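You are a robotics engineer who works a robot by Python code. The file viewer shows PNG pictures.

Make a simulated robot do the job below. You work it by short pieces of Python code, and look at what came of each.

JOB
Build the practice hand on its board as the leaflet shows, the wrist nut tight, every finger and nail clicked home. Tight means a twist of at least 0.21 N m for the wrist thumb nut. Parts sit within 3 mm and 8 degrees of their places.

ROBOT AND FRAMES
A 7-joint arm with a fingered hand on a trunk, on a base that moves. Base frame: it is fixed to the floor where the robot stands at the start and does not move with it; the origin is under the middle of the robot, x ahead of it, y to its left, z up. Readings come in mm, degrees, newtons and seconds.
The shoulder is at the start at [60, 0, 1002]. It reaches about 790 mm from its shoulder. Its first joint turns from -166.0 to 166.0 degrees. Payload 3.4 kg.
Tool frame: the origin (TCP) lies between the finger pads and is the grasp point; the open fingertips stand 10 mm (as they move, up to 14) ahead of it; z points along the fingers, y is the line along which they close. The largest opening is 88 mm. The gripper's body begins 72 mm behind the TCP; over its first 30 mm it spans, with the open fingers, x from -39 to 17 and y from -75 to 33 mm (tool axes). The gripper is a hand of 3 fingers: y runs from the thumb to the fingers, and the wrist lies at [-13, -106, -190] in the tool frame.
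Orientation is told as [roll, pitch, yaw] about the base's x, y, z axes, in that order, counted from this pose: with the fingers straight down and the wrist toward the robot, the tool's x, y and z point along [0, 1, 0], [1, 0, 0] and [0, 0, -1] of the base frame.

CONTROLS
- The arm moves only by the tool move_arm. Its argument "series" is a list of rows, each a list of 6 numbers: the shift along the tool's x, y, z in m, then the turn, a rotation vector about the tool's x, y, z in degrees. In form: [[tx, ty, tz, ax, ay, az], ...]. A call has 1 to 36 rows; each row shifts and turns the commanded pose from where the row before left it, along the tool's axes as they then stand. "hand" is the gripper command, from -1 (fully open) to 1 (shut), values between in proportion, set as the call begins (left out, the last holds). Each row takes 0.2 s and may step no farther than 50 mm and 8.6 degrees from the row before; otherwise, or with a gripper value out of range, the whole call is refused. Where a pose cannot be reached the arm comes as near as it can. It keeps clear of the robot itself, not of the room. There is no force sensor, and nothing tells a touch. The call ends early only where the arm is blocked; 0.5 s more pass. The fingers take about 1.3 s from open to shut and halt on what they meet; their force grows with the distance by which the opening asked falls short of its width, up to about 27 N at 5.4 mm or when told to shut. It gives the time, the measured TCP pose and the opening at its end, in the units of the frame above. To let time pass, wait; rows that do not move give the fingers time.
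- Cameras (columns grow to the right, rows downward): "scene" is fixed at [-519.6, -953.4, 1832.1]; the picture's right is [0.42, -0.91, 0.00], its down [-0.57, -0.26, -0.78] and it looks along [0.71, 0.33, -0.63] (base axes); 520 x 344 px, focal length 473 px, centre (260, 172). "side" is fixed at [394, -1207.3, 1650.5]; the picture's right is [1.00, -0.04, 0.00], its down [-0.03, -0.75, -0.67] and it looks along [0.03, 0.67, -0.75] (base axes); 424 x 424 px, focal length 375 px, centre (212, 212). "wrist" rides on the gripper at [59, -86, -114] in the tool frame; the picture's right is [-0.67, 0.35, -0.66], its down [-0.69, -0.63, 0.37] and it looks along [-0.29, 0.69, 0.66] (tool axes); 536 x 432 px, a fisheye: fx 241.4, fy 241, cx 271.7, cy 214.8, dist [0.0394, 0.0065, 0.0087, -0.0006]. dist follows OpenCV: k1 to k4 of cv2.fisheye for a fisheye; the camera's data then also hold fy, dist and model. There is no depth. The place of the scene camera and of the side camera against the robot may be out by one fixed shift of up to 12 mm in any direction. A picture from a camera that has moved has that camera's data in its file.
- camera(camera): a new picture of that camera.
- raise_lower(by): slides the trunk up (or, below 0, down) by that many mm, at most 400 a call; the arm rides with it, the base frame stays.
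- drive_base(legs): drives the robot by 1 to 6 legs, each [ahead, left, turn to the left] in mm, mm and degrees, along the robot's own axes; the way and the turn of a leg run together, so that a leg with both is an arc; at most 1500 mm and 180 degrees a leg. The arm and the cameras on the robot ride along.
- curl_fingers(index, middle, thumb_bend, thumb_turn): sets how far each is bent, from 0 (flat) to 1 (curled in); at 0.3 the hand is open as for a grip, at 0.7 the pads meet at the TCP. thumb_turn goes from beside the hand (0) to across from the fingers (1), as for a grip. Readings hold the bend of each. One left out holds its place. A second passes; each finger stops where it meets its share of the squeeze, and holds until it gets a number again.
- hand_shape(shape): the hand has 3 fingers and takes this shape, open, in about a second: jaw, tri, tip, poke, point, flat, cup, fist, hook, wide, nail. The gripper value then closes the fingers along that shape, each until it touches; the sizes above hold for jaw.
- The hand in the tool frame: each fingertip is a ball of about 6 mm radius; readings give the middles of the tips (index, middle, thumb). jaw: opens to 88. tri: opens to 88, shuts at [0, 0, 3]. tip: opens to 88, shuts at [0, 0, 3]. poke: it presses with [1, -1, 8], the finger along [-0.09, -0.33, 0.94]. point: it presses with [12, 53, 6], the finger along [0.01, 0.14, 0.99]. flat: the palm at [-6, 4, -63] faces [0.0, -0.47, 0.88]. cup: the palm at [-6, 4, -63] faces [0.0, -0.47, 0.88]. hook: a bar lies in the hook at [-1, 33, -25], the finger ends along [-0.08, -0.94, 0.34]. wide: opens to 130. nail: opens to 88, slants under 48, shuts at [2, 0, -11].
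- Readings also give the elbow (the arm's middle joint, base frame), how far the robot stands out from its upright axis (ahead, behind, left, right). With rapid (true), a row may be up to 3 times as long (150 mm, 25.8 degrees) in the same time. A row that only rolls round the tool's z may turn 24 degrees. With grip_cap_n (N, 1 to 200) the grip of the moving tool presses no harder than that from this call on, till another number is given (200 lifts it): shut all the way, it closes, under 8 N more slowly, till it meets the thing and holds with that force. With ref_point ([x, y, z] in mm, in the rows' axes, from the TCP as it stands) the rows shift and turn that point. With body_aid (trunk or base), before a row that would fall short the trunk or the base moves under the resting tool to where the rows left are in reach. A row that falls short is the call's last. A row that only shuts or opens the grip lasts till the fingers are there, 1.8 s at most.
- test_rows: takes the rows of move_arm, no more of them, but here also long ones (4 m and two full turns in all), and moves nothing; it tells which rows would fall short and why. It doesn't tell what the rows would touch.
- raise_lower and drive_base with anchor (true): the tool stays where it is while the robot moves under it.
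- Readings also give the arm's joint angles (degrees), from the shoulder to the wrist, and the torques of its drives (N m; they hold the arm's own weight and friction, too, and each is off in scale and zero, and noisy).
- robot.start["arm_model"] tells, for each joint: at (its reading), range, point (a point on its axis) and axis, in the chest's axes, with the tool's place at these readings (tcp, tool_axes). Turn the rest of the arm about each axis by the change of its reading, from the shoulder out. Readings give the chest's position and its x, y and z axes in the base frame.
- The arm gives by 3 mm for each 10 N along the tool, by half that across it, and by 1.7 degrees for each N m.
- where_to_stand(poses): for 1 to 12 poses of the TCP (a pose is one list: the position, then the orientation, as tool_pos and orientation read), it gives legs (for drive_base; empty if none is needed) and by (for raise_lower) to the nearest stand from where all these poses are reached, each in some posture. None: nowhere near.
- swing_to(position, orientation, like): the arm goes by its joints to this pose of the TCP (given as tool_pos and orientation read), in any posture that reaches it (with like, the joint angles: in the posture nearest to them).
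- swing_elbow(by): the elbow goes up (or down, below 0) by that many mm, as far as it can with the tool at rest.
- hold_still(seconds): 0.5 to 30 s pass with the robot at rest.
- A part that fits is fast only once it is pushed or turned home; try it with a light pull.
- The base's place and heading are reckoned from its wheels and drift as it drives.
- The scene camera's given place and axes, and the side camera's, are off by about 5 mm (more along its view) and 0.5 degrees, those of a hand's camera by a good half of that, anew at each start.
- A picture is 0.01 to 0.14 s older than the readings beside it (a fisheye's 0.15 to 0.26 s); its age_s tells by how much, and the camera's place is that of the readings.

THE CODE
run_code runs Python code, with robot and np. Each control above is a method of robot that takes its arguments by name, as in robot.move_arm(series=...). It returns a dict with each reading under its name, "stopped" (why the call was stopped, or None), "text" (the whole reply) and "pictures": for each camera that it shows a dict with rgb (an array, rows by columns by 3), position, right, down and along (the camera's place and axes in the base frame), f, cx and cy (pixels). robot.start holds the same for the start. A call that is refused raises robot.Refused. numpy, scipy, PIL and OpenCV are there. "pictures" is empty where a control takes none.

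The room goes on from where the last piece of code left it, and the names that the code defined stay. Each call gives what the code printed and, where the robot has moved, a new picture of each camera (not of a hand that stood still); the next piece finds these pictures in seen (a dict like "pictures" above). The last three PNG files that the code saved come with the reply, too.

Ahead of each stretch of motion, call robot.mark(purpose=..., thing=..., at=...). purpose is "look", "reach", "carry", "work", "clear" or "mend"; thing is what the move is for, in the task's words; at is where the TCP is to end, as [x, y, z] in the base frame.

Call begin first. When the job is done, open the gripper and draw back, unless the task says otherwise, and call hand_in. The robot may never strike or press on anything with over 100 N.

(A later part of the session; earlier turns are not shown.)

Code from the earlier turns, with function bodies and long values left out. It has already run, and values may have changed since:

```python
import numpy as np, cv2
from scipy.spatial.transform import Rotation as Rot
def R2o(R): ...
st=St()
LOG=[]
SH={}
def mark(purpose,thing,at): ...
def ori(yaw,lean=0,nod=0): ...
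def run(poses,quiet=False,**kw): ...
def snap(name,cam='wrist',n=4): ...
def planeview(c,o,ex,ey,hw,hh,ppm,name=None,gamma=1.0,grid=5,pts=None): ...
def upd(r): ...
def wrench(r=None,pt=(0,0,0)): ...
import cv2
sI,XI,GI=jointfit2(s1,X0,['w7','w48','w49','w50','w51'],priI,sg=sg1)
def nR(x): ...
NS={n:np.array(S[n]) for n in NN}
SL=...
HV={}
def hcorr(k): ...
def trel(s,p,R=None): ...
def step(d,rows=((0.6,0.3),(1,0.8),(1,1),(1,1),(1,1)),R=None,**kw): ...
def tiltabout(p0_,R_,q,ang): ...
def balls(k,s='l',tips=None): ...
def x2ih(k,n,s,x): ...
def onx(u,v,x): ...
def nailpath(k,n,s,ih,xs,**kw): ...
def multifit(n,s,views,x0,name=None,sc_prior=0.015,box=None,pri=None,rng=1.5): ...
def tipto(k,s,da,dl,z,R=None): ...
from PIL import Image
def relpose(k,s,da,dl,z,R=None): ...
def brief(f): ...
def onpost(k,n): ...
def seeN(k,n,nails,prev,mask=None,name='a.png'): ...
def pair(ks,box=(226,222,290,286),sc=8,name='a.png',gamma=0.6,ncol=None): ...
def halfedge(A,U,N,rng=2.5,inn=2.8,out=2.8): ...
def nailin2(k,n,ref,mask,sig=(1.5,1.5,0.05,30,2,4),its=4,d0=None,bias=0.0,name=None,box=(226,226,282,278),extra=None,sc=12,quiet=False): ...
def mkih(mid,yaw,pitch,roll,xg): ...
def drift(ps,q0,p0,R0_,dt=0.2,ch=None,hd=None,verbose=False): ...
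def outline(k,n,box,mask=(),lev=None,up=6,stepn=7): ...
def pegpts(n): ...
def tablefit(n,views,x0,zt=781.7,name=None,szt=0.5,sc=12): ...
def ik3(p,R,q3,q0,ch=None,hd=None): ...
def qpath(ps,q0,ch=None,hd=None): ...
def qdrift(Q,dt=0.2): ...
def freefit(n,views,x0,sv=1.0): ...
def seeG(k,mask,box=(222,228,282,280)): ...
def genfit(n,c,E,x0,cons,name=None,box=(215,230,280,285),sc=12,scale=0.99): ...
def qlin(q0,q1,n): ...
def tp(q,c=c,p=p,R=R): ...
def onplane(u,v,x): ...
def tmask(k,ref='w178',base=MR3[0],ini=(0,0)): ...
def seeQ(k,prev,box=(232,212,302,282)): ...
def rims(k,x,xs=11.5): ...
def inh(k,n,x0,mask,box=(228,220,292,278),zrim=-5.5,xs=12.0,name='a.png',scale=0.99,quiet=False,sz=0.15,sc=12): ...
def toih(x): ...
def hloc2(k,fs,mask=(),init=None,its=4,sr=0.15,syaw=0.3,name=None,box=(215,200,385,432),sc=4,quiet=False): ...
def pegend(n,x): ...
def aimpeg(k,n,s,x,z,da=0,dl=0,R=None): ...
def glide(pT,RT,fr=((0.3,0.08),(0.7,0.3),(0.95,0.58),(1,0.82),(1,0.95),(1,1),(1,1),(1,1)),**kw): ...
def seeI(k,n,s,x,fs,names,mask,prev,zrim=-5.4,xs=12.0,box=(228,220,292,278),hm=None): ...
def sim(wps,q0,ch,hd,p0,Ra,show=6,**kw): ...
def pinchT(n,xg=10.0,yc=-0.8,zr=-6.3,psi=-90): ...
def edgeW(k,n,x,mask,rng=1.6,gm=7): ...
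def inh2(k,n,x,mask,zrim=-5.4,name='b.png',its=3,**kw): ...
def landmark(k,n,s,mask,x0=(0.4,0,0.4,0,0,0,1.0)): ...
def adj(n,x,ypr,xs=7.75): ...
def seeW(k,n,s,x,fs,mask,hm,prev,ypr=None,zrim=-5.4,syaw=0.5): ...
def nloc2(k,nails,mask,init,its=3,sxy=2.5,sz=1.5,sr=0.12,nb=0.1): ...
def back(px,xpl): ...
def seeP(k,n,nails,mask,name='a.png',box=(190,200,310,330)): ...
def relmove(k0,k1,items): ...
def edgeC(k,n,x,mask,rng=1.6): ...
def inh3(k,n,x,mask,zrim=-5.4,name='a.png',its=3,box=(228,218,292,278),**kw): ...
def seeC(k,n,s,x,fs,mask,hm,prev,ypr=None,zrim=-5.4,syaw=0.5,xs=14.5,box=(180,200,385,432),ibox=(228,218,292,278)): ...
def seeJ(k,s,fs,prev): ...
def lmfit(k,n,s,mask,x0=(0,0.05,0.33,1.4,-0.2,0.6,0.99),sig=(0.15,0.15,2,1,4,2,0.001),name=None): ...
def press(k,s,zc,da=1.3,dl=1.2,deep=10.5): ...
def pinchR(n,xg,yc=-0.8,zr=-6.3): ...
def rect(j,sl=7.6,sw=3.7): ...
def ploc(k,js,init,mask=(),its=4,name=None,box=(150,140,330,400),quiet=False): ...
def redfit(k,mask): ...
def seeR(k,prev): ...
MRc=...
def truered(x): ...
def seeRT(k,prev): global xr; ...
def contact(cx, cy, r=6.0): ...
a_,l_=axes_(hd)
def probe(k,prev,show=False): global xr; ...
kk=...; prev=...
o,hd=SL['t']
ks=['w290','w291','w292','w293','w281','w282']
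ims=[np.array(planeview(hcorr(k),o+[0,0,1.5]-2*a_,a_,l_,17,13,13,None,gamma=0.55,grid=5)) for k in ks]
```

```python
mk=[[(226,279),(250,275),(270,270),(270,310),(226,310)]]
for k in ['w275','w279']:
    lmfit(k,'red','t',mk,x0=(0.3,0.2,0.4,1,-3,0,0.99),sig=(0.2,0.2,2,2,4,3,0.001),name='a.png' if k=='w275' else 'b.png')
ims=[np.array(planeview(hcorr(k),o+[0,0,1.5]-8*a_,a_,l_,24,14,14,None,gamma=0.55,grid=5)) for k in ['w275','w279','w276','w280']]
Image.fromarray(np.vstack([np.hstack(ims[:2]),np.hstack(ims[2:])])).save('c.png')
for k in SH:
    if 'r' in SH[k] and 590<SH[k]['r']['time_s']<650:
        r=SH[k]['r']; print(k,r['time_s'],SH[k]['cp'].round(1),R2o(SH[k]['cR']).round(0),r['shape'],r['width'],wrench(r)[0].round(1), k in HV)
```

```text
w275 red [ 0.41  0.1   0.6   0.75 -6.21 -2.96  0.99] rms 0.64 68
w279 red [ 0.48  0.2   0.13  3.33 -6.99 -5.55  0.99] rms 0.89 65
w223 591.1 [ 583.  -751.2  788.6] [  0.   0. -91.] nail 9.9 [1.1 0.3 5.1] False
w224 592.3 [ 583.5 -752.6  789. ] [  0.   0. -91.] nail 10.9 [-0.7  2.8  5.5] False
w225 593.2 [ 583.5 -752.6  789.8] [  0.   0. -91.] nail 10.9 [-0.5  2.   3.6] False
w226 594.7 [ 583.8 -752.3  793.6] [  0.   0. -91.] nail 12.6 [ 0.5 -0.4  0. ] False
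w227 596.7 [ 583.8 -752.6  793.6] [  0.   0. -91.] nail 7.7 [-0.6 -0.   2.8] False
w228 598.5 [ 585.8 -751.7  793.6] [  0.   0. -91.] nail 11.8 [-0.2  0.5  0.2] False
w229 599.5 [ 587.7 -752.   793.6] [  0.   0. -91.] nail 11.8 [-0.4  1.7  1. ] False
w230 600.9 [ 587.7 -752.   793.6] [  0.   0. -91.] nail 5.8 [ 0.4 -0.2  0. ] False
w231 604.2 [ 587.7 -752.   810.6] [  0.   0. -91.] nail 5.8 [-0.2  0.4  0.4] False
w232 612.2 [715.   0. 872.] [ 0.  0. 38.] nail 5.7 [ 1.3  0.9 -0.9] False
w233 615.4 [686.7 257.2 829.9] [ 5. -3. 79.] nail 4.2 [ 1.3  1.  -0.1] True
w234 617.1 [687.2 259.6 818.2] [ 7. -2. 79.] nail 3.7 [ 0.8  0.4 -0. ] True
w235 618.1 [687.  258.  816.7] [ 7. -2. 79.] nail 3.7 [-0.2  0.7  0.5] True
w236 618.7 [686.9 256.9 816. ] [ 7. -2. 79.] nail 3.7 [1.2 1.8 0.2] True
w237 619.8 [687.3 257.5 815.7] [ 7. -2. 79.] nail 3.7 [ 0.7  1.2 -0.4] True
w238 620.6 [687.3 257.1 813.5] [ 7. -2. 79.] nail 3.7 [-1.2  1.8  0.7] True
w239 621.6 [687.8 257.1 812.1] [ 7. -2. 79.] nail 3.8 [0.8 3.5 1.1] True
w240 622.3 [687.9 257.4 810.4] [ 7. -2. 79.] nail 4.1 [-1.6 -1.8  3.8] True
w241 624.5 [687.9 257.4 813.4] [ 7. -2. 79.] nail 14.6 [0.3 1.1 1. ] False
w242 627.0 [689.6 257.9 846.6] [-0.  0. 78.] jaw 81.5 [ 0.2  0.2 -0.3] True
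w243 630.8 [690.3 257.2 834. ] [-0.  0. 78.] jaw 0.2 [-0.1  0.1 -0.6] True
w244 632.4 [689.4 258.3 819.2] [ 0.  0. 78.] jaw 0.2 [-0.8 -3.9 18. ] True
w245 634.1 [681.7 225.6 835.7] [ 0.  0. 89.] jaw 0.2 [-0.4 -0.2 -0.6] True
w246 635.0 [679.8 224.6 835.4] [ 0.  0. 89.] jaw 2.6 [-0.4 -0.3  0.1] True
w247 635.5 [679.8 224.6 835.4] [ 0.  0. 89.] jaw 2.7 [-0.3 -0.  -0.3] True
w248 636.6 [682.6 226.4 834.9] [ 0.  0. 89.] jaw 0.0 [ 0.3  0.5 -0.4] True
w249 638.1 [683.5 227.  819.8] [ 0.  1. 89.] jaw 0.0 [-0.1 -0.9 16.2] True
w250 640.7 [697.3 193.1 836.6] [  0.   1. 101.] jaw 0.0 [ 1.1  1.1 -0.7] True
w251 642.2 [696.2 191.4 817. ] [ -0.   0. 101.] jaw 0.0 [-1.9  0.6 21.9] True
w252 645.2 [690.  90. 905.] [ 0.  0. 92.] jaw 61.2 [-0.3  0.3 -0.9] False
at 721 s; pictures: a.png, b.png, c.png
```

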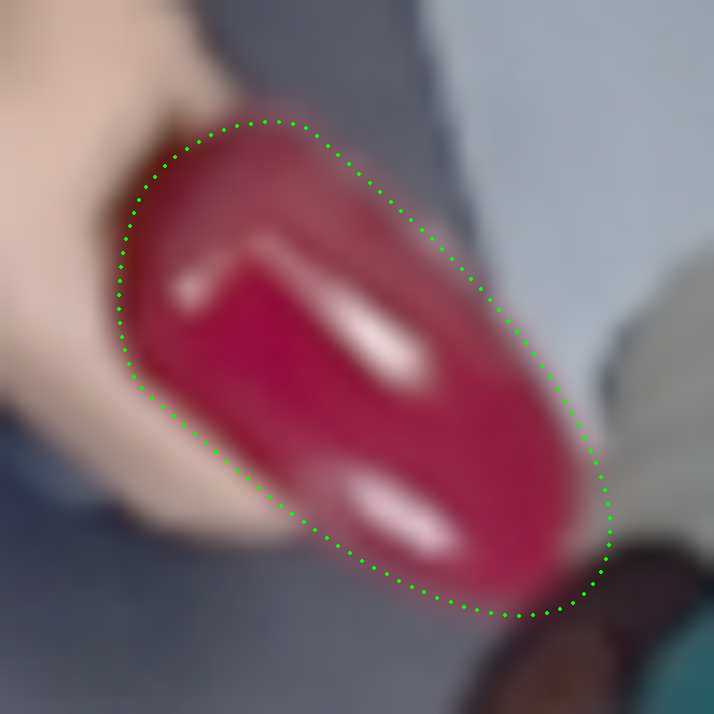

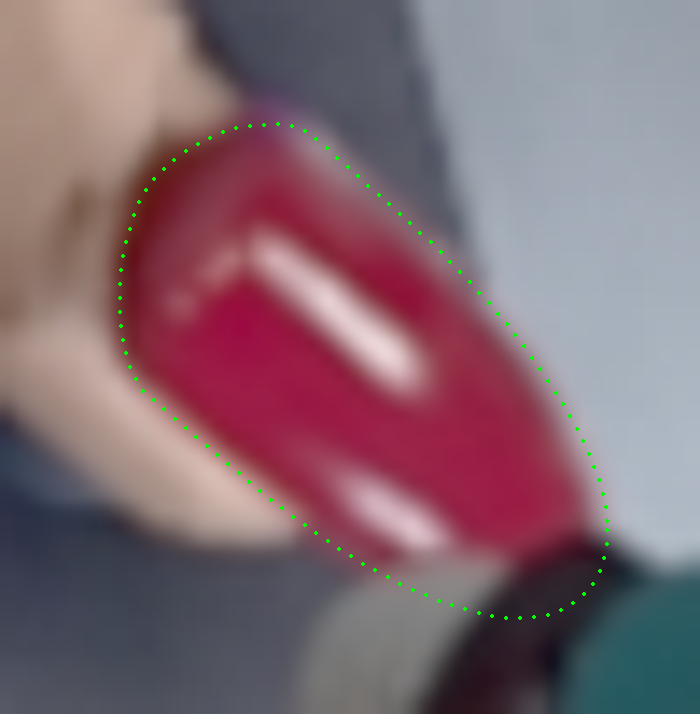

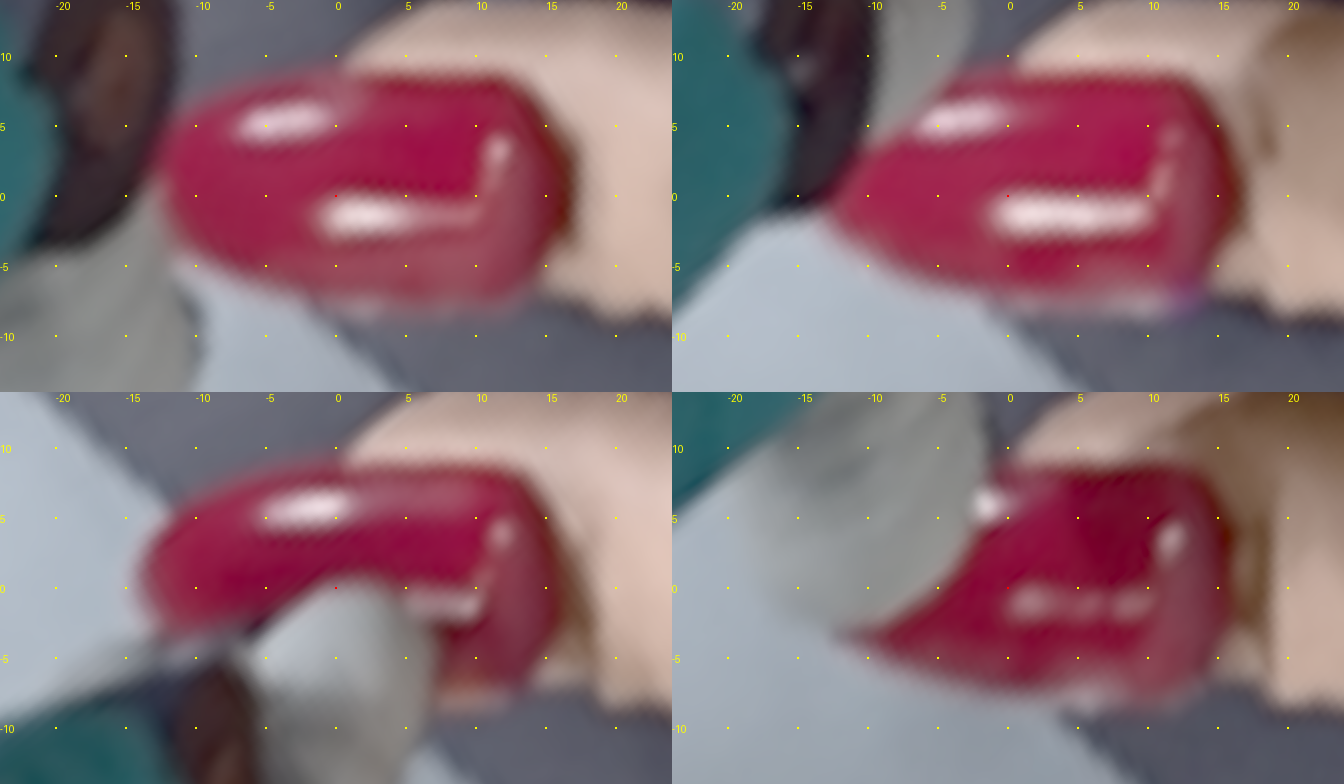

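```python
def lm(k): return lmfit(k,'red','t',MRc,x0=(0.35,0.15,0.8,1.5,-3,-2,0.99),sig=(0.3,0.3,3,2,3,3,0.001))
for d in (0.6*a_+0.1*l_+np.array([0,0,0.3]),np.array([0,0,0.8])):
    step(d,rows=((1,0.6),(1,1),(1,1)))
    k='w%d'%kk; p,R,F_=probe(k,prev); lm(k); prev=k; kk+=1
    if trel('t',p)[2]>-2.3: break
pair(['w293',prev],box=(212,212,302,302),sc=7,name='b.png',gamma=0.6)
```

```text
w294 cmd z 814.08 tool [-10.29  -2.17  -2.55] loc-cmd [-6.3  1.4  1.4] read-cmd [-2.3  0.6  2. ] F [ 0.9  1.6 -0.6] w 8.7 nail [ 0.37  0.79  2.55  1.83 -2.03  1.21] inhand [ 18.7   3.5   5.3 183.   -2.5  -3.2]
w294 red [ 0.27  0.24  1.63  2.15 -2.59 -1.23  0.99] rms 0.78 82
w295 cmd z 814.88 tool [-10.17  -1.88  -2.  ] loc-cmd [-6.4  1.7  1.2] read-cmd [-1.8  0.4  1.6] F [-1.3 -1.7  0.1] w 8.7 nail [ 0.49  0.46  2.94 -1.7  -1.08  2.01] inhand [ 18.7   2.4   5.  179.5  -1.5  -2.3]
w295 red [ 0.36  0.04  2.08 -0.32 -2.05 -0.26  0.99] rms 0.9 81
at 722 s; pictures: scene, wrist, side, a.png, c.png, b.png
```

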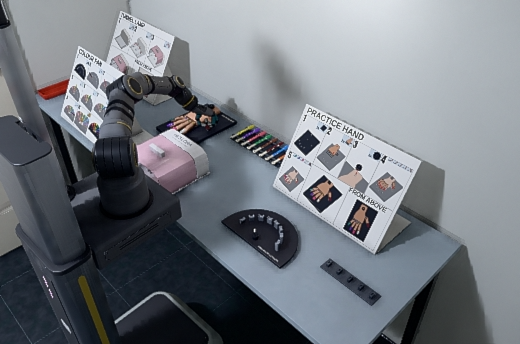

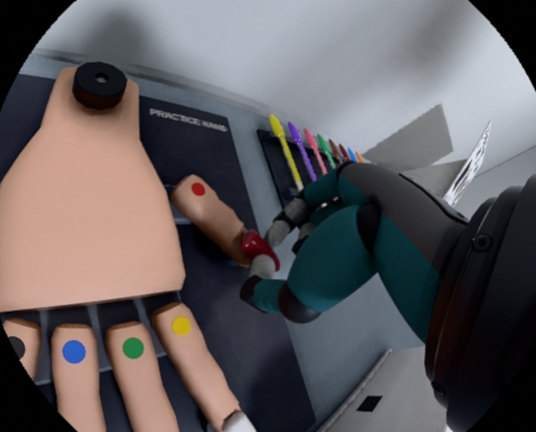

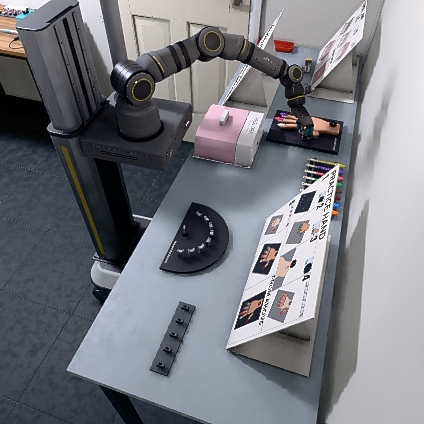

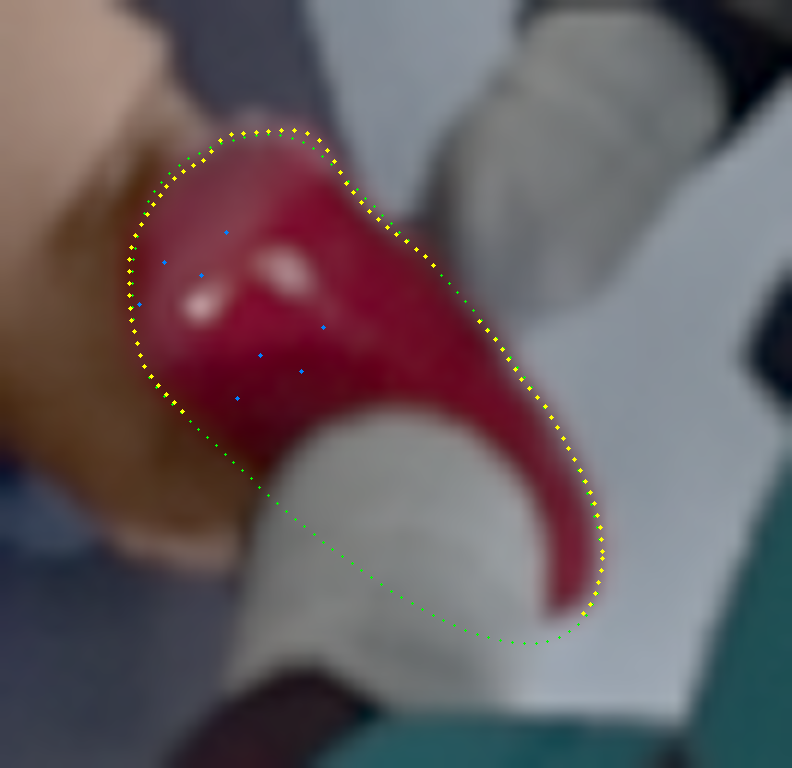

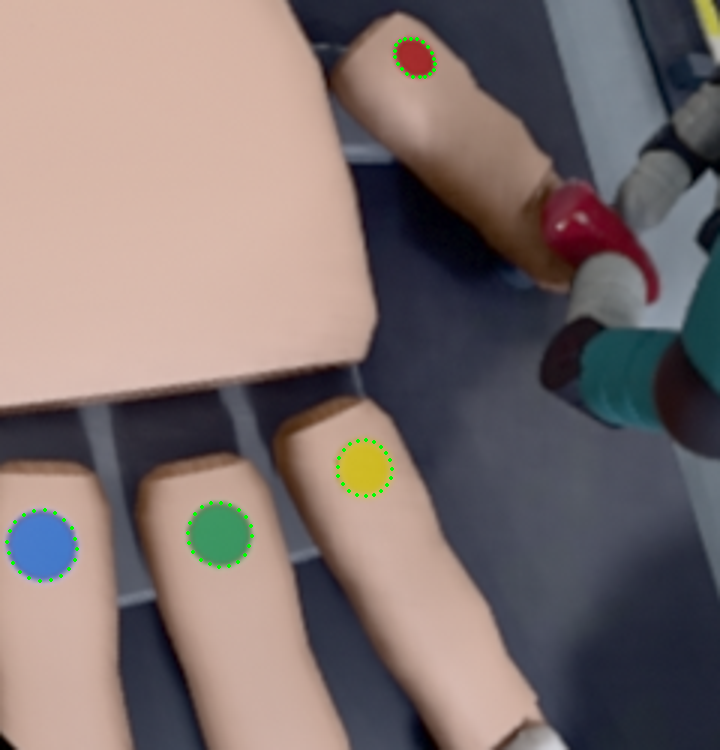

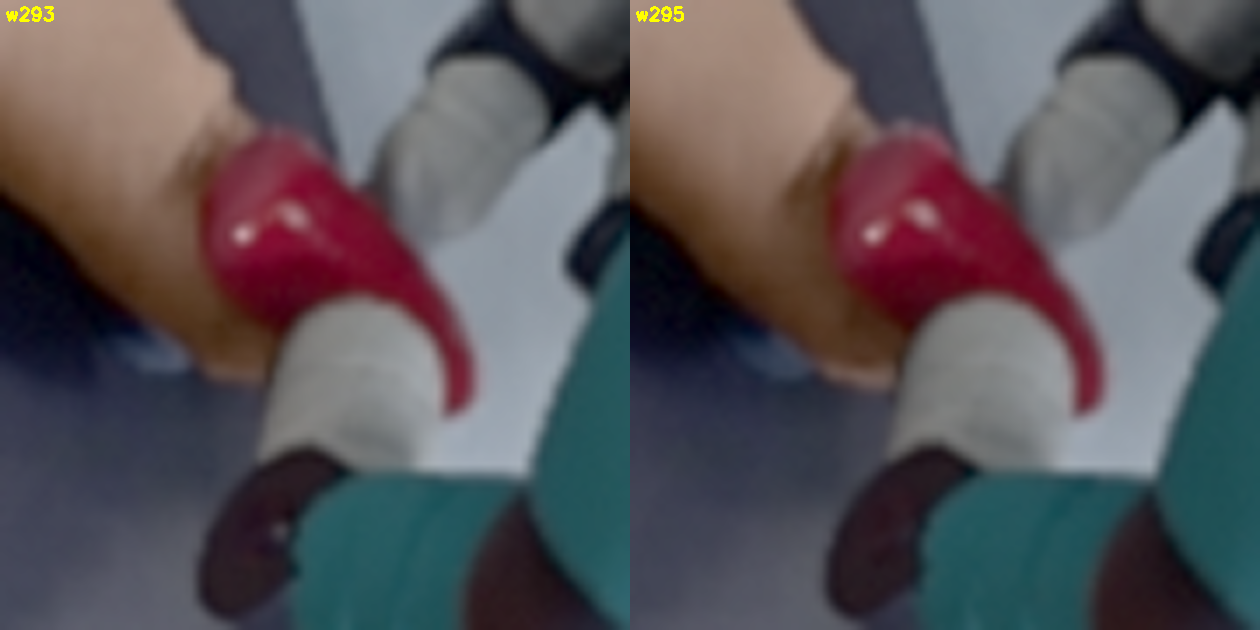

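```python
mark('mend','red nail (thumb)',st.cp+[0,0,-4.4])
step(-0.2*a_+np.array([0,0,-4.6]),rows=((1,0.35),(1,0.75),(1,1),(1,1),(1,1)))
k='w%d'%kk; p,R,F_=probe(k,prev); x_=lm(k); prev=k; kk+=1
if x_[2]<0.6:
    pT,RT=relpose(prev,'t',-6.5,-2.2,31,R=ori(-49.4)); pT=SH['w275']['cp'].copy()
    mark('clear','red nail (thumb)',pT)
    pa=st.cp.copy(); Ra=st.cR.copy()
    run([(pa+[0,0,z],Ra) for z in (0.7,1.4,2.1,2.8)],quiet=True,hand=1-2*19/88)
    glide(pT,RT,fr=((0,0.12),(0.0,0.35),(0.3,0.65),(0.8,0.9),(1,1),(1,1)))
    k='w%d'%kk; kk+=1; snap(k); print(st.r['fingertips'],st.r['width'],'F',wrench()[0].round(1))
    p,R=hloc2(k,['dt','di','dm','dr'],init=HV['w275'],syaw=0.5,name='c.png',box=(60,170,300,420),sc=3); prev=k
    print(trel('t',p),R2o(R))
    lmfit(k,'red','t',mk,x0=(0.3,0.2,0.4,1,-3,0,0.99),sig=(0.2,0.2,2,2,4,3,0.001))
    pair(['w275',k],box=(195,230,265,300),sc=9,name='b.png',gamma=0.6)
```

```text
w296 cmd z 810.28 tool [-10.4   -2.11  -4.65] loc-cmd [-6.3  1.5  3.1] read-cmd [-2.6  0.9  2.8] F [0.  0.5 2.5] w 9.3 nail [ 0.02  0.51  0.47  1.03 -2.47  0.24] inhand [ 18.5   3.    5.3 182.1  -2.8  -4.1]
w296 red [-0.05  0.04 -0.35  1.31 -2.94 -2.69  0.99] rms 0.62 82
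[[1.5, 15.8, -10.3], [-7.8, -2.6, -40.6], [2.2, -15.8, -11.9]] 19.0 F [ 0.9  0.6 -0.2]
hloc w297 [-4.91  1.75 -1.3  -0.04 -0.02 -0.01] rms 0.53 sd [0.09 0.07 0.18 0.15 0.13 0.05] tool [776.64 139.98 845.93] [  0.05  -0.01 -49.23] [20, 20, 20, 20]
[-8.13 -1.61 27.86] [  0.05  -0.01 -49.23]
w297 red [  0.42  -0.01  -0.42   5.54 -11.14  -2.47   0.99] rms 1.37 71
at 727 s; pictures: scene, wrist, side, a.png, c.png, b.png
```

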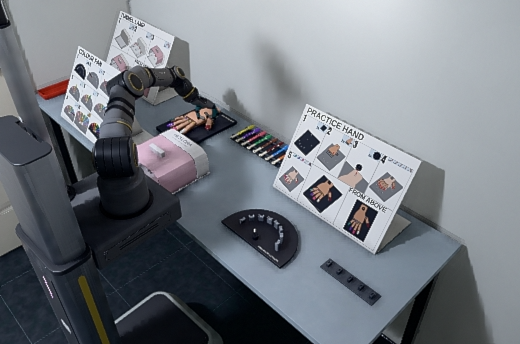

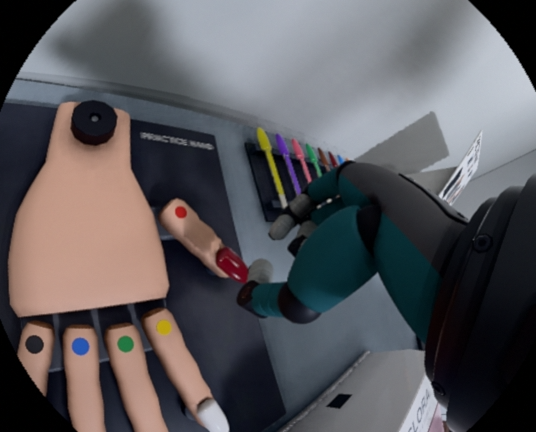

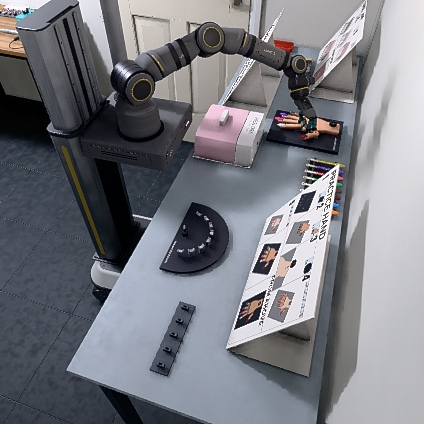

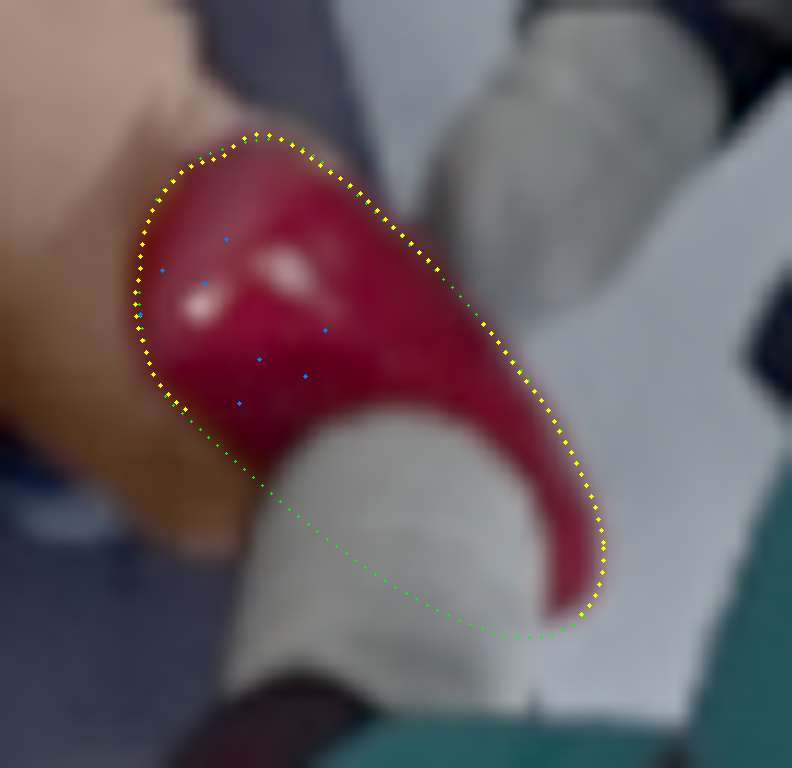

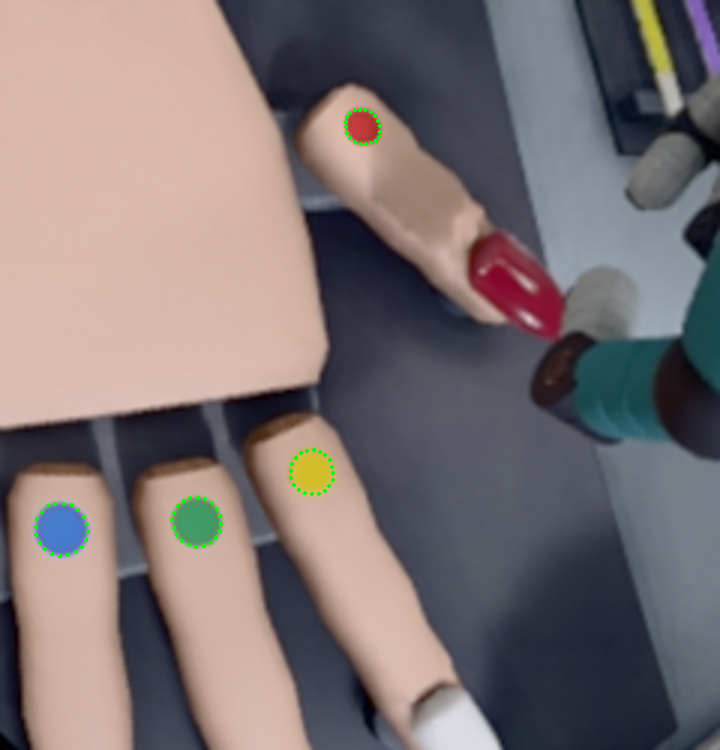

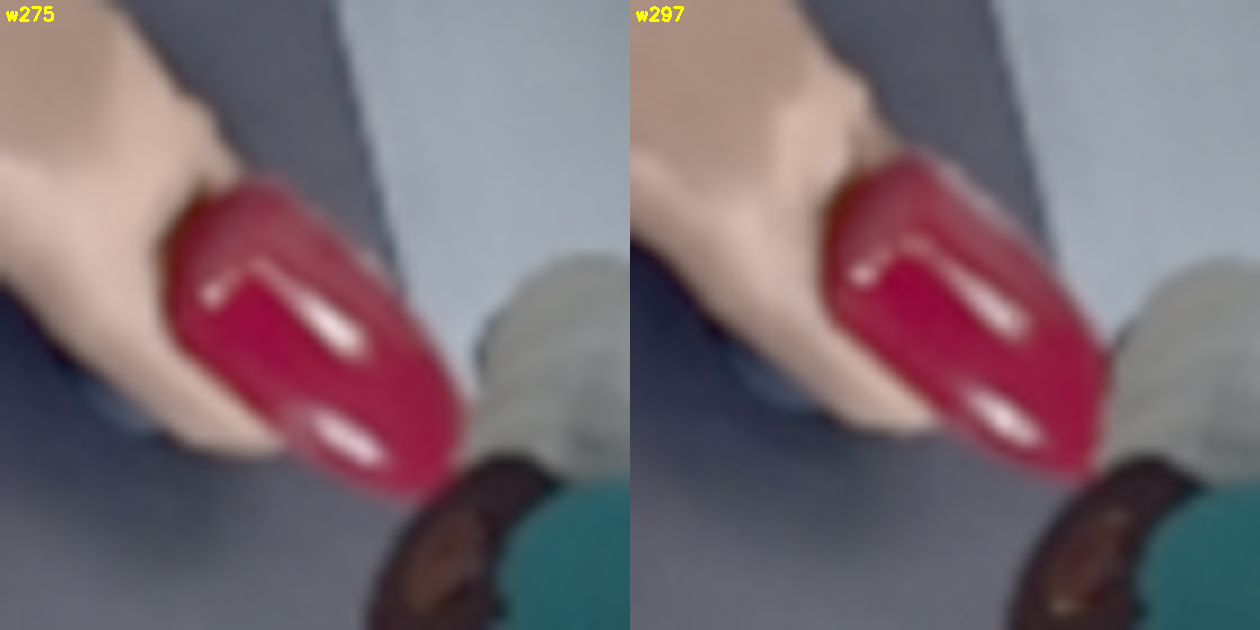

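```python
RP=ori(-49.4)@Rot.from_euler('y',-6,degrees=True).as_matrix()
pT,RT=relpose(prev,'t',-6.8,-3.2,19.5,R=RP)
mark('reach','red nail (thumb)',pT)
upd(robot.hand_shape(shape='jaw'))
glide(pT,RT,fr=((0.2,0.0),(0.5,0.05),(0.8,0.15),(1,0.3),(1,0.5),(1,0.7),(1,0.87),(1,0.97)),hand=0.96,grip_cap_n=27)
run([(pT,RT)]*3,quiet=True,hand=1)
def seeP(box=(200,215,290,305),sc=7):
    global kk,prev
    k='w%d'%kk; kk+=1; snap(k)
    p,R=hloc2(k,['dt','di','dm','dr'],init=HV[prev],syaw=0.5,quiet=True)
    print(k,'cmd',st.cp.round(1),'tool',trel('t',p),R2o(R).round(1),'loc-cmd',(p-st.cp).round(1),'read-cmd',(st.p-st.cp).round(1),'F',wrench()[0].round(1),st.r['fingertips'])
    print('   tips',[trel('t',p+R@np.array(t_)).round(1).tolist() for t_ in st.r['fingertips']])
    pair([prev,k],box=box,sc=sc,name='b.png',gamma=0.6); prev=k
    return p,R
p,R=seeP()
```

```text
w298 cmd [785.8 138.6 838.6] tool [-5.24 -3.4  22.61] [ -6.   -0.1 -49.2] loc-cmd [-5.7  1.9  2.1] read-cmd [-1.5  0.6  2.9] F [-0.6 -0.2 -0.3] [[5.4, 7.8, 5.1], [-9.3, 2.3, 3.3], [0.1, -3.9, 2.4]]
   tips [[-0.4, -11.2, 17.0], [-14.8, -5.7, 20.3], [-5.4, 0.5, 20.2]]
at 735 s; pictures: scene, wrist, side, b.png
```

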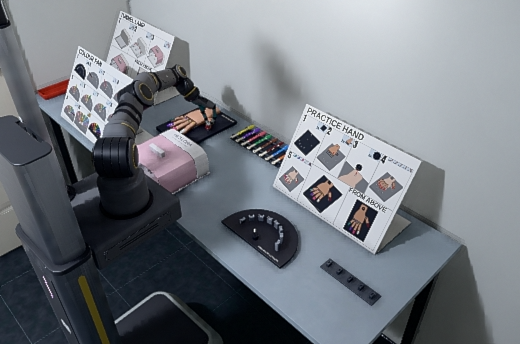

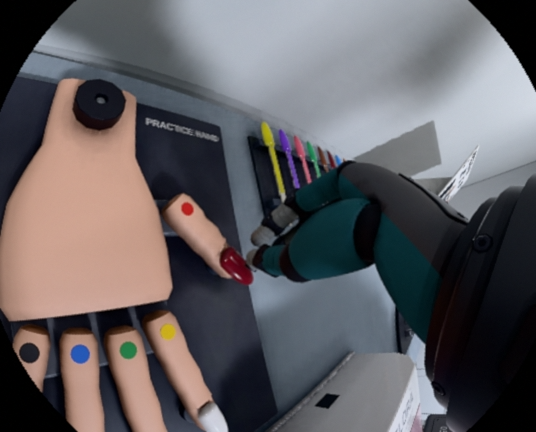

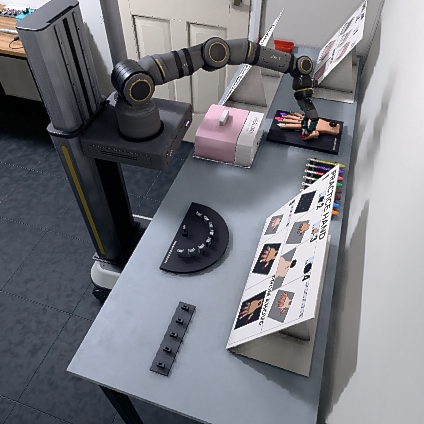

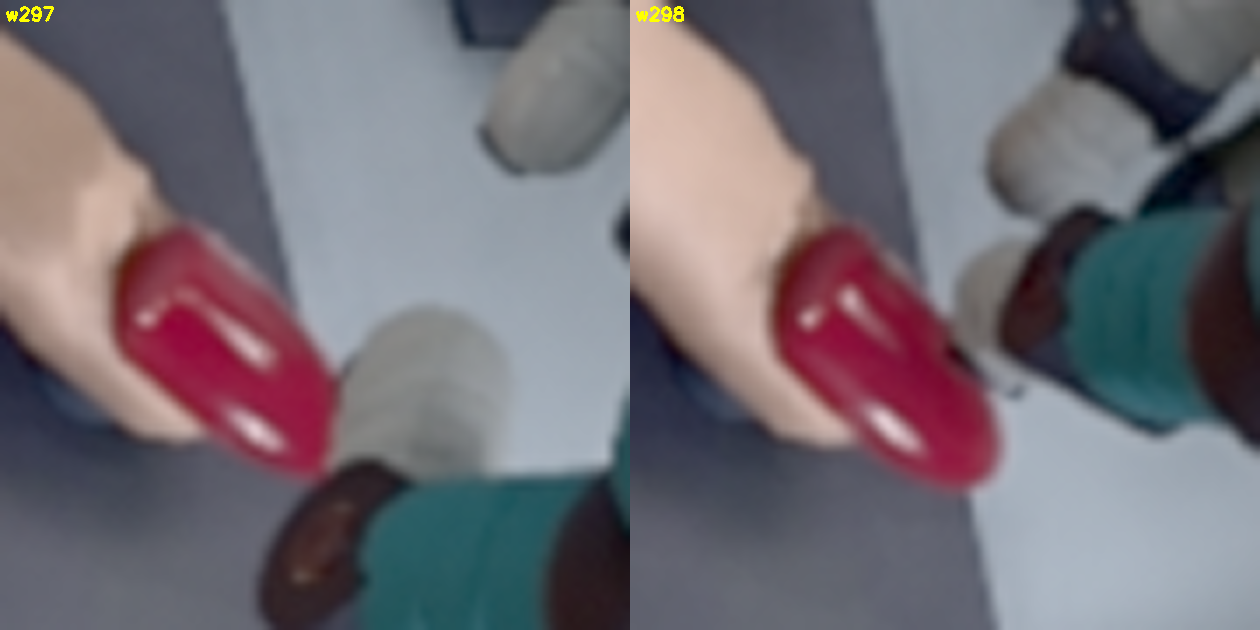

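```python
p,R=seeP(); print(st.r['bend'],st.r['width'],st.r['time_s'])
for r in LOG[-5:]: print(r['time_s'],r['fingertips'],r['bend'],r['width'],r['stopped'])
print(SH['w276']['r']['bend'],SH['w278']['r']['bend'])
```

```text
w299 cmd [785.8 138.6 838.6] tool [-5.24 -3.4  22.62] [ -6.   -0.1 -49.2] loc-cmd [-5.7  1.9  2.1] read-cmd [-1.5  0.6  2.9] F [-0.6 -0.2 -0.3] [[5.4, 7.8, 5.1], [-9.3, 2.3, 3.3], [0.1, -3.9, 2.4]]
   tips [[-0.4, -11.2, 17.0], [-14.8, -5.7, 20.3], [-5.4, 0.5, 20.2]]
[0.67, 0.71, 0.7, 1.0] 0.2 734.9
725.1 [[1.5, 15.8, -10.3], [-7.8, -2.6, -40.6], [2.2, -15.8, -11.9]] [0.71, 0.93, 0.5, 1.0] 19.0 None
726.5 [[1.5, 15.8, -10.3], [-7.8, -2.6, -40.6], [2.2, -15.8, -11.9]] [0.71, 0.93, 0.5, 1.0] 19.0 None
727.4 [[5.2, 49.9, 1.7], [-8.8, 44.1, 4.5], [0.3, -49.1, 0.4]] [0.32, 0.35, 0.37, 0.98] 76.9 None
729.6 [[5.5, 47.1, 2.7], [-8.9, 18.0, 3.0], [-0.2, -22.8, 3.3]] [0.32, 0.59, 0.5, 1.0] 45.5 None
734.9 [[5.4, 7.8, 5.1], [-9.3, 2.3, 3.3], [0.1, -3.9, 2.4]] [0.67, 0.71, 0.7, 1.0] 0.2 None
[0.72, 0.72, 0.74, 1.0] [0.74, 0.7, 0.73, 1.0]
at 735 s; pictures: b.png
```

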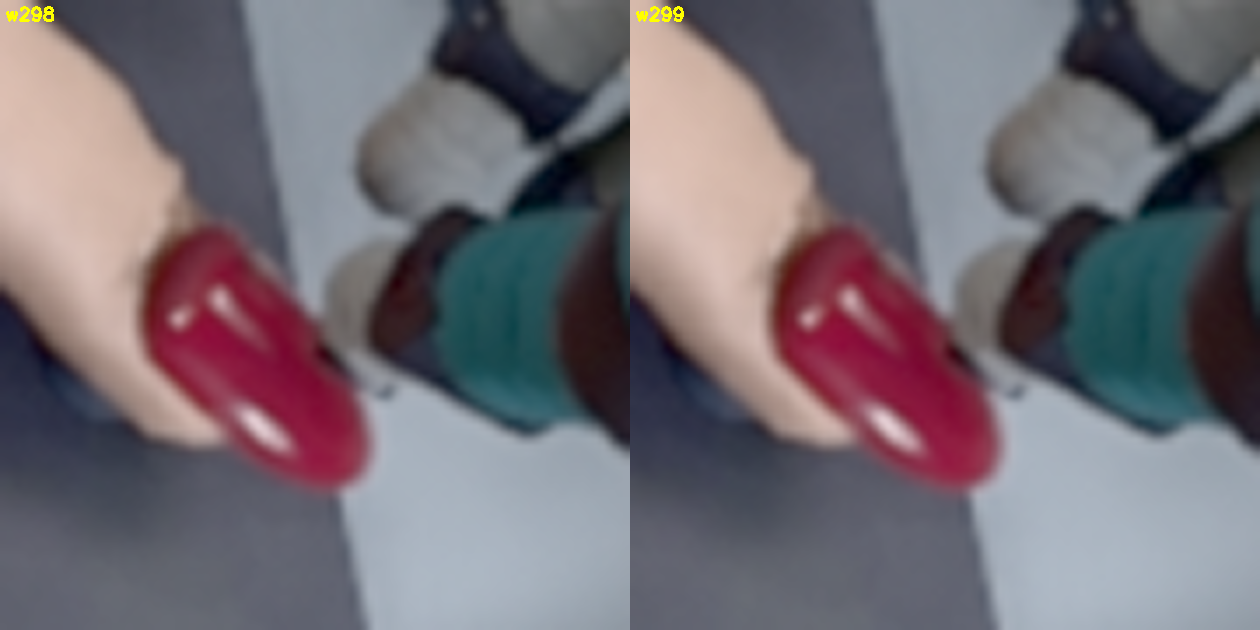

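```python
d=-1.0*a_+10.2*l_
mark('work','red nail (thumb)',st.cp+d+[0,0,-7])
Pa=st.cp.copy(); Ra=st.cR.copy()
run([(Pa+d*f+[0,0,-z],Ra) for f,z in ((0.35,0),(0.8,0.8),(1,2.2),(1,3.5),(1,3.5))],quiet=True)
p,R=seeP()
ti=trel('t',p+R@np.array(st.r['fingertips'][0])); Wp=wrench()[0].copy()
d=(-1.2-ti[0])*a_+(-0.8-ti[1])*l_; dz=ti[2]-11.9
if np.linalg.norm(d)<3 and 0<dz<4:
    Pa=st.cp.copy()
    run([(Pa+d*f+[0,0,-z],Ra) for f,z in ((1,dz*0.6),(1,dz+2),(1,dz+5),(1,dz+8),(1,dz+9.5),(1,dz+9.5),(1,dz+9.5))],quiet=True)
    p,R=seeP()
```

```text
w300 cmd [778.4 145.7 835.1] tool [-7.02  6.35 18.12] [ -6.1  -0.2 -49.2] loc-cmd [-6.   1.1  1.1] read-cmd [-2.6  0.2  0.9] F [-0.5 -0.2 -0.1] [[4.8, 2.6, 2.1], [-10.7, -0.4, 2.1], [-1.1, 3.7, -0.5]]
   tips [[-2.5, 3.8, 15.5], [-17.9, 6.7, 17.2], [-8.0, 2.6, 18.8]]
at 737 s; pictures: scene, wrist, side, b.png
```

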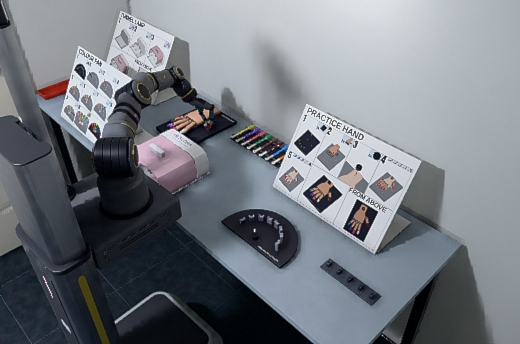

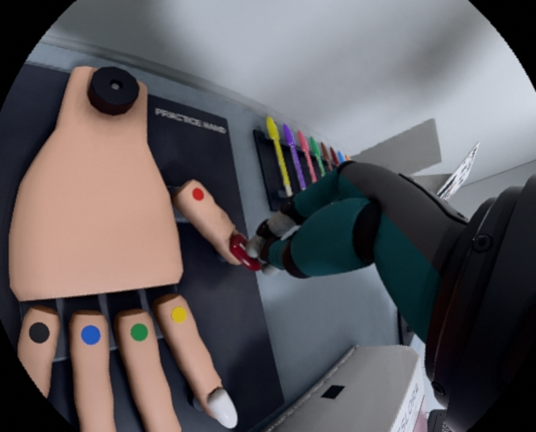

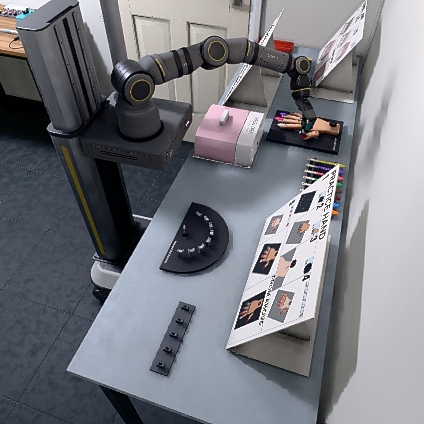

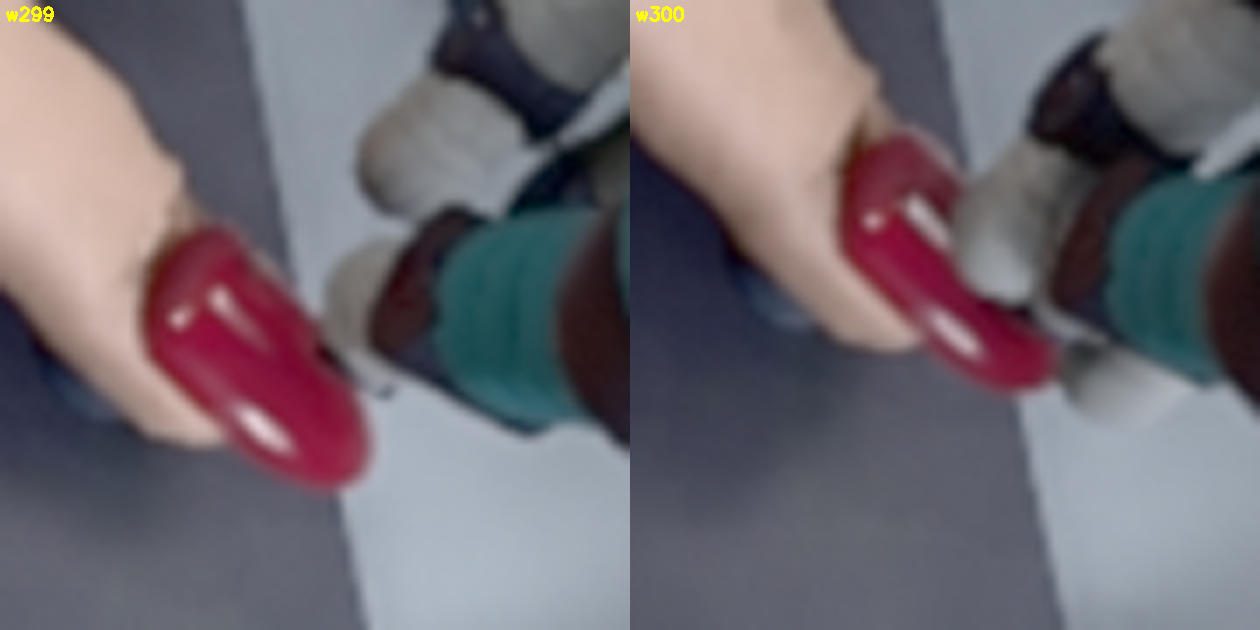

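```python
d=1.3*a_-5.5*l_
Pa=st.cp.copy(); Ra=st.cR.copy()
run([(Pa+d*f+[0,0,-z],Ra) for f,z in ((0.5,0),(1,0.5),(1,1.2),(1,1.2))],quiet=True)
p,R=seeP()
ti=trel('t',p+R@np.array(st.r['fingertips'][0])); Wp=wrench()[0].copy()
d=(-1.2-ti[0])*a_+(-0.8-ti[1])*l_; dz=ti[2]-11.9
print(ti,d,dz)
if np.linalg.norm(d)<3 and 0<dz<4:
    Pa=st.cp.copy()
    run([(Pa+d*f+[0,0,-z],Ra) for f,z in ((1,dz*0.6),(1,dz+2),(1,dz+5),(1,dz+8),(1,dz+9.5),(1,dz+9.5),(1,dz+9.5))],quiet=True)
    p,R=seeP()
```

```text
w301 cmd [782.9 142.3 833.9] tool [-5.94  2.26 17.18] [ -6.1  -0.1 -49.2] loc-cmd [-7.1  2.   1.4] read-cmd [-3.8  0.8  1.1] F [ 0.5  0.6 -0. ] [[4.9, -3.9, 0.3], [-8.5, -5.0, -1.3], [-0.7, 12.4, -4.1]]
   tips [[-1.1, 6.2, 16.4], [-14.3, 7.2, 19.4], [-6.2, -10.1, 21.4]]
[-1.11  6.18 16.35] [ 4.47 -5.36 -0.  ] 4.450000000000001
at 739 s; pictures: scene, wrist, side, b.png
```

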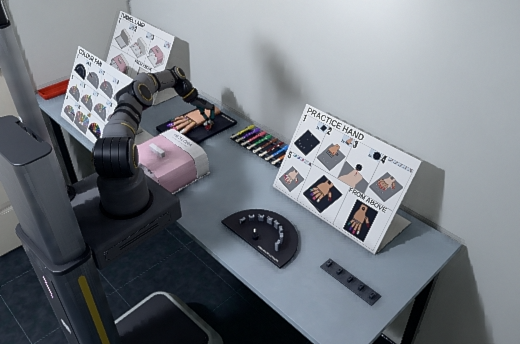

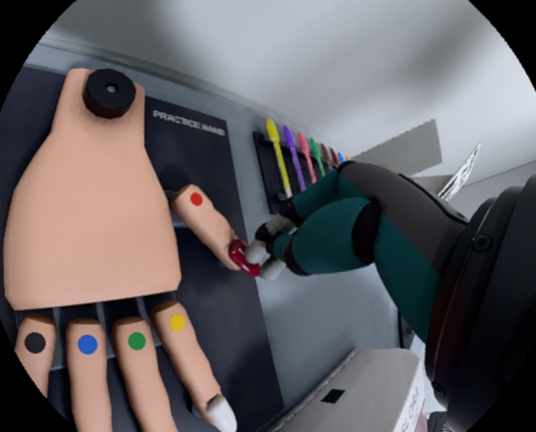

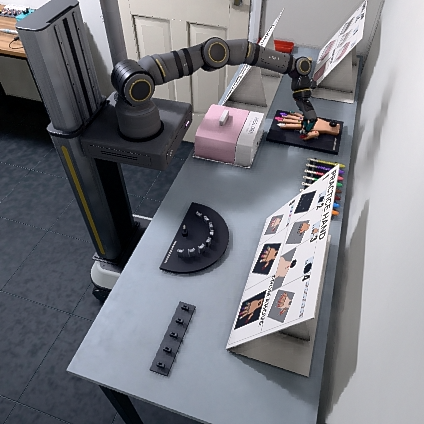

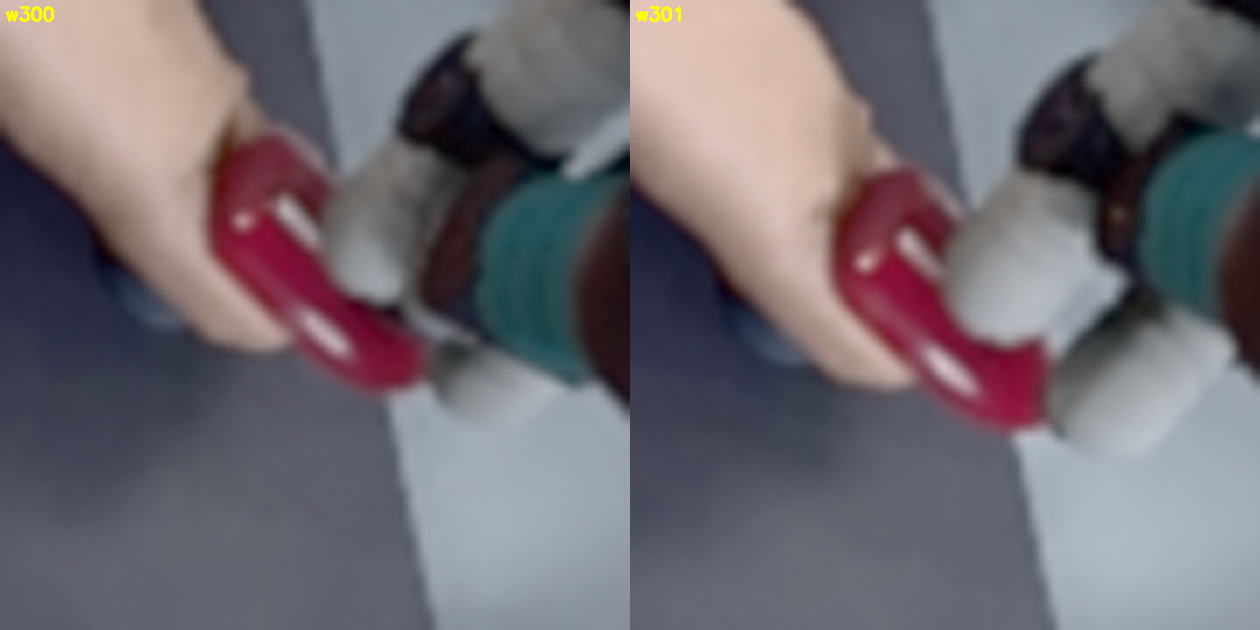

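```python
mark('mend','red nail (thumb)',st.cp+[0,0,4])
Pa=st.cp.copy(); Ra=st.cR.copy(); d=-0.3*a_-4.5*l_
run([(Pa+d*f+[0,0,z],Ra) for f,z in ((0.2,2.5),(0.5,5),(0.8,5.5),(1,5.5))],quiet=True,hand=1-2*24/88)
print(st.r['fingertips'],st.r['bend'],st.r['width'])
Pa=st.cp.copy()
run([(Pa+[0,0,-z],Ra) for z in (0.3,0.8,1.4,2,2.5)],quiet=True,hand=0.96,grip_cap_n=27)
print(st.r['fingertips'],st.r['bend'],st.r['width'])
p,R=seeP()
```

```text
[[4.5, -1.6, -3.4], [-8.1, -2.2, -7.2], [-0.7, 7.9, -5.7]] [0.75, 0.76, 0.8, 1.0] 11.5
[[4.4, -1.6, -1.3], [-9.1, -4.0, -3.5], [-0.6, 8.4, -2.7]] [0.74, 0.75, 0.76, 1.0] 1.4
w302 cmd [785.6 138.7 836.9] tool [-5.5  -3.25 21.11] [ -6.1  -0.1 -49.2] loc-cmd [-5.9  1.7  2.3] read-cmd [-2.3  0.5  1.3] F [-0.5  0.   0.4] [[4.4, -1.6, -1.3], [-9.1, -4.0, -3.5], [-0.6, 8.4, -2.7]]
   tips [[-1.0, -1.6, 21.9], [-14.2, 0.7, 25.6], [-5.8, -11.6, 23.9]]
at 742 s; pictures: scene, wrist, side, b.png
```

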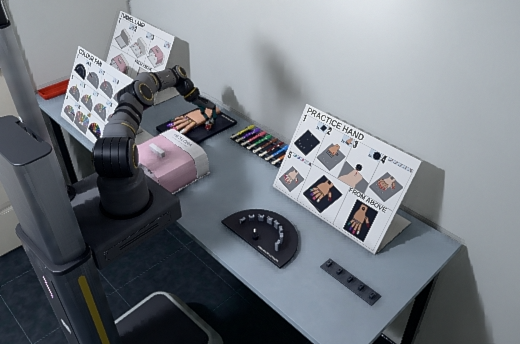

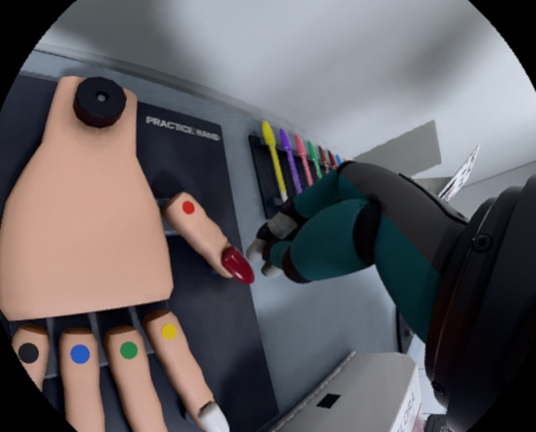

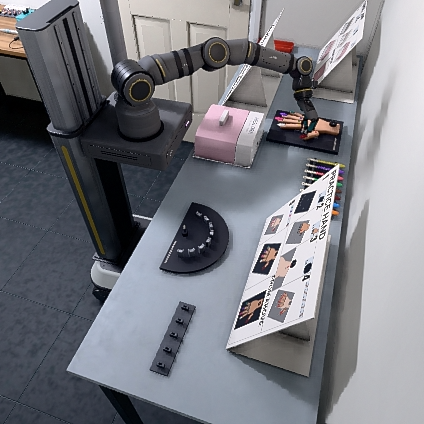

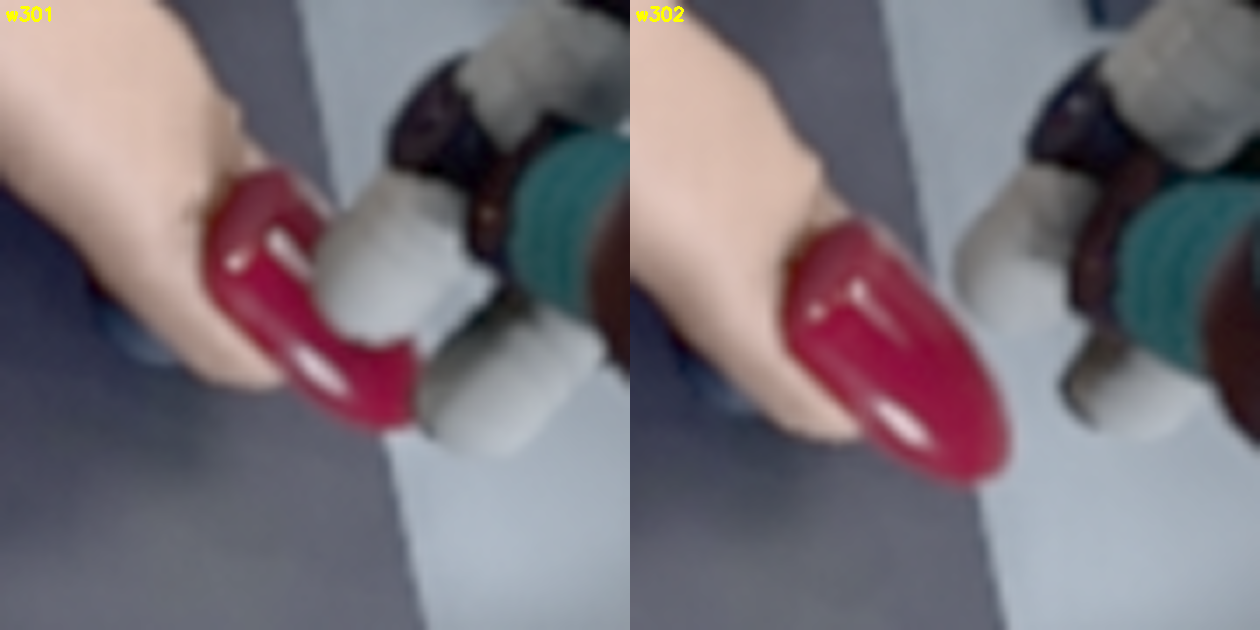

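```python
Pa=st.cp.copy()
run([(Pa+[0,0,z],Ra) for z in (1,2,2.5,2.5,2.5)],quiet=True,hand=-0.4)
print(st.r['fingertips'],st.r['bend'],st.r['width'])
if st.r['fingertips'][2][1]>-5:
    r=robot.curl_fingers(index=0.3,middle=0.3,thumb_bend=0.3,thumb_turn=1.0); upd(r)
    print(st.r['fingertips'],st.r['bend'],st.r['width'])
```

```text
[[4.8, 0.6, -3.9], [-7.8, 2.4, -6.7], [-1.2, 8.1, -6.4]] [0.74, 0.75, 0.8, 1.0] 14.0
[[4.1, -1.2, -3.2], [-9.5, 0.1, -6.7], [-1.2, 8.5, -5.5]] [0.75, 0.75, 0.79, 1.0] 0.0
at 744 s; pictures: scene, wrist, side
```

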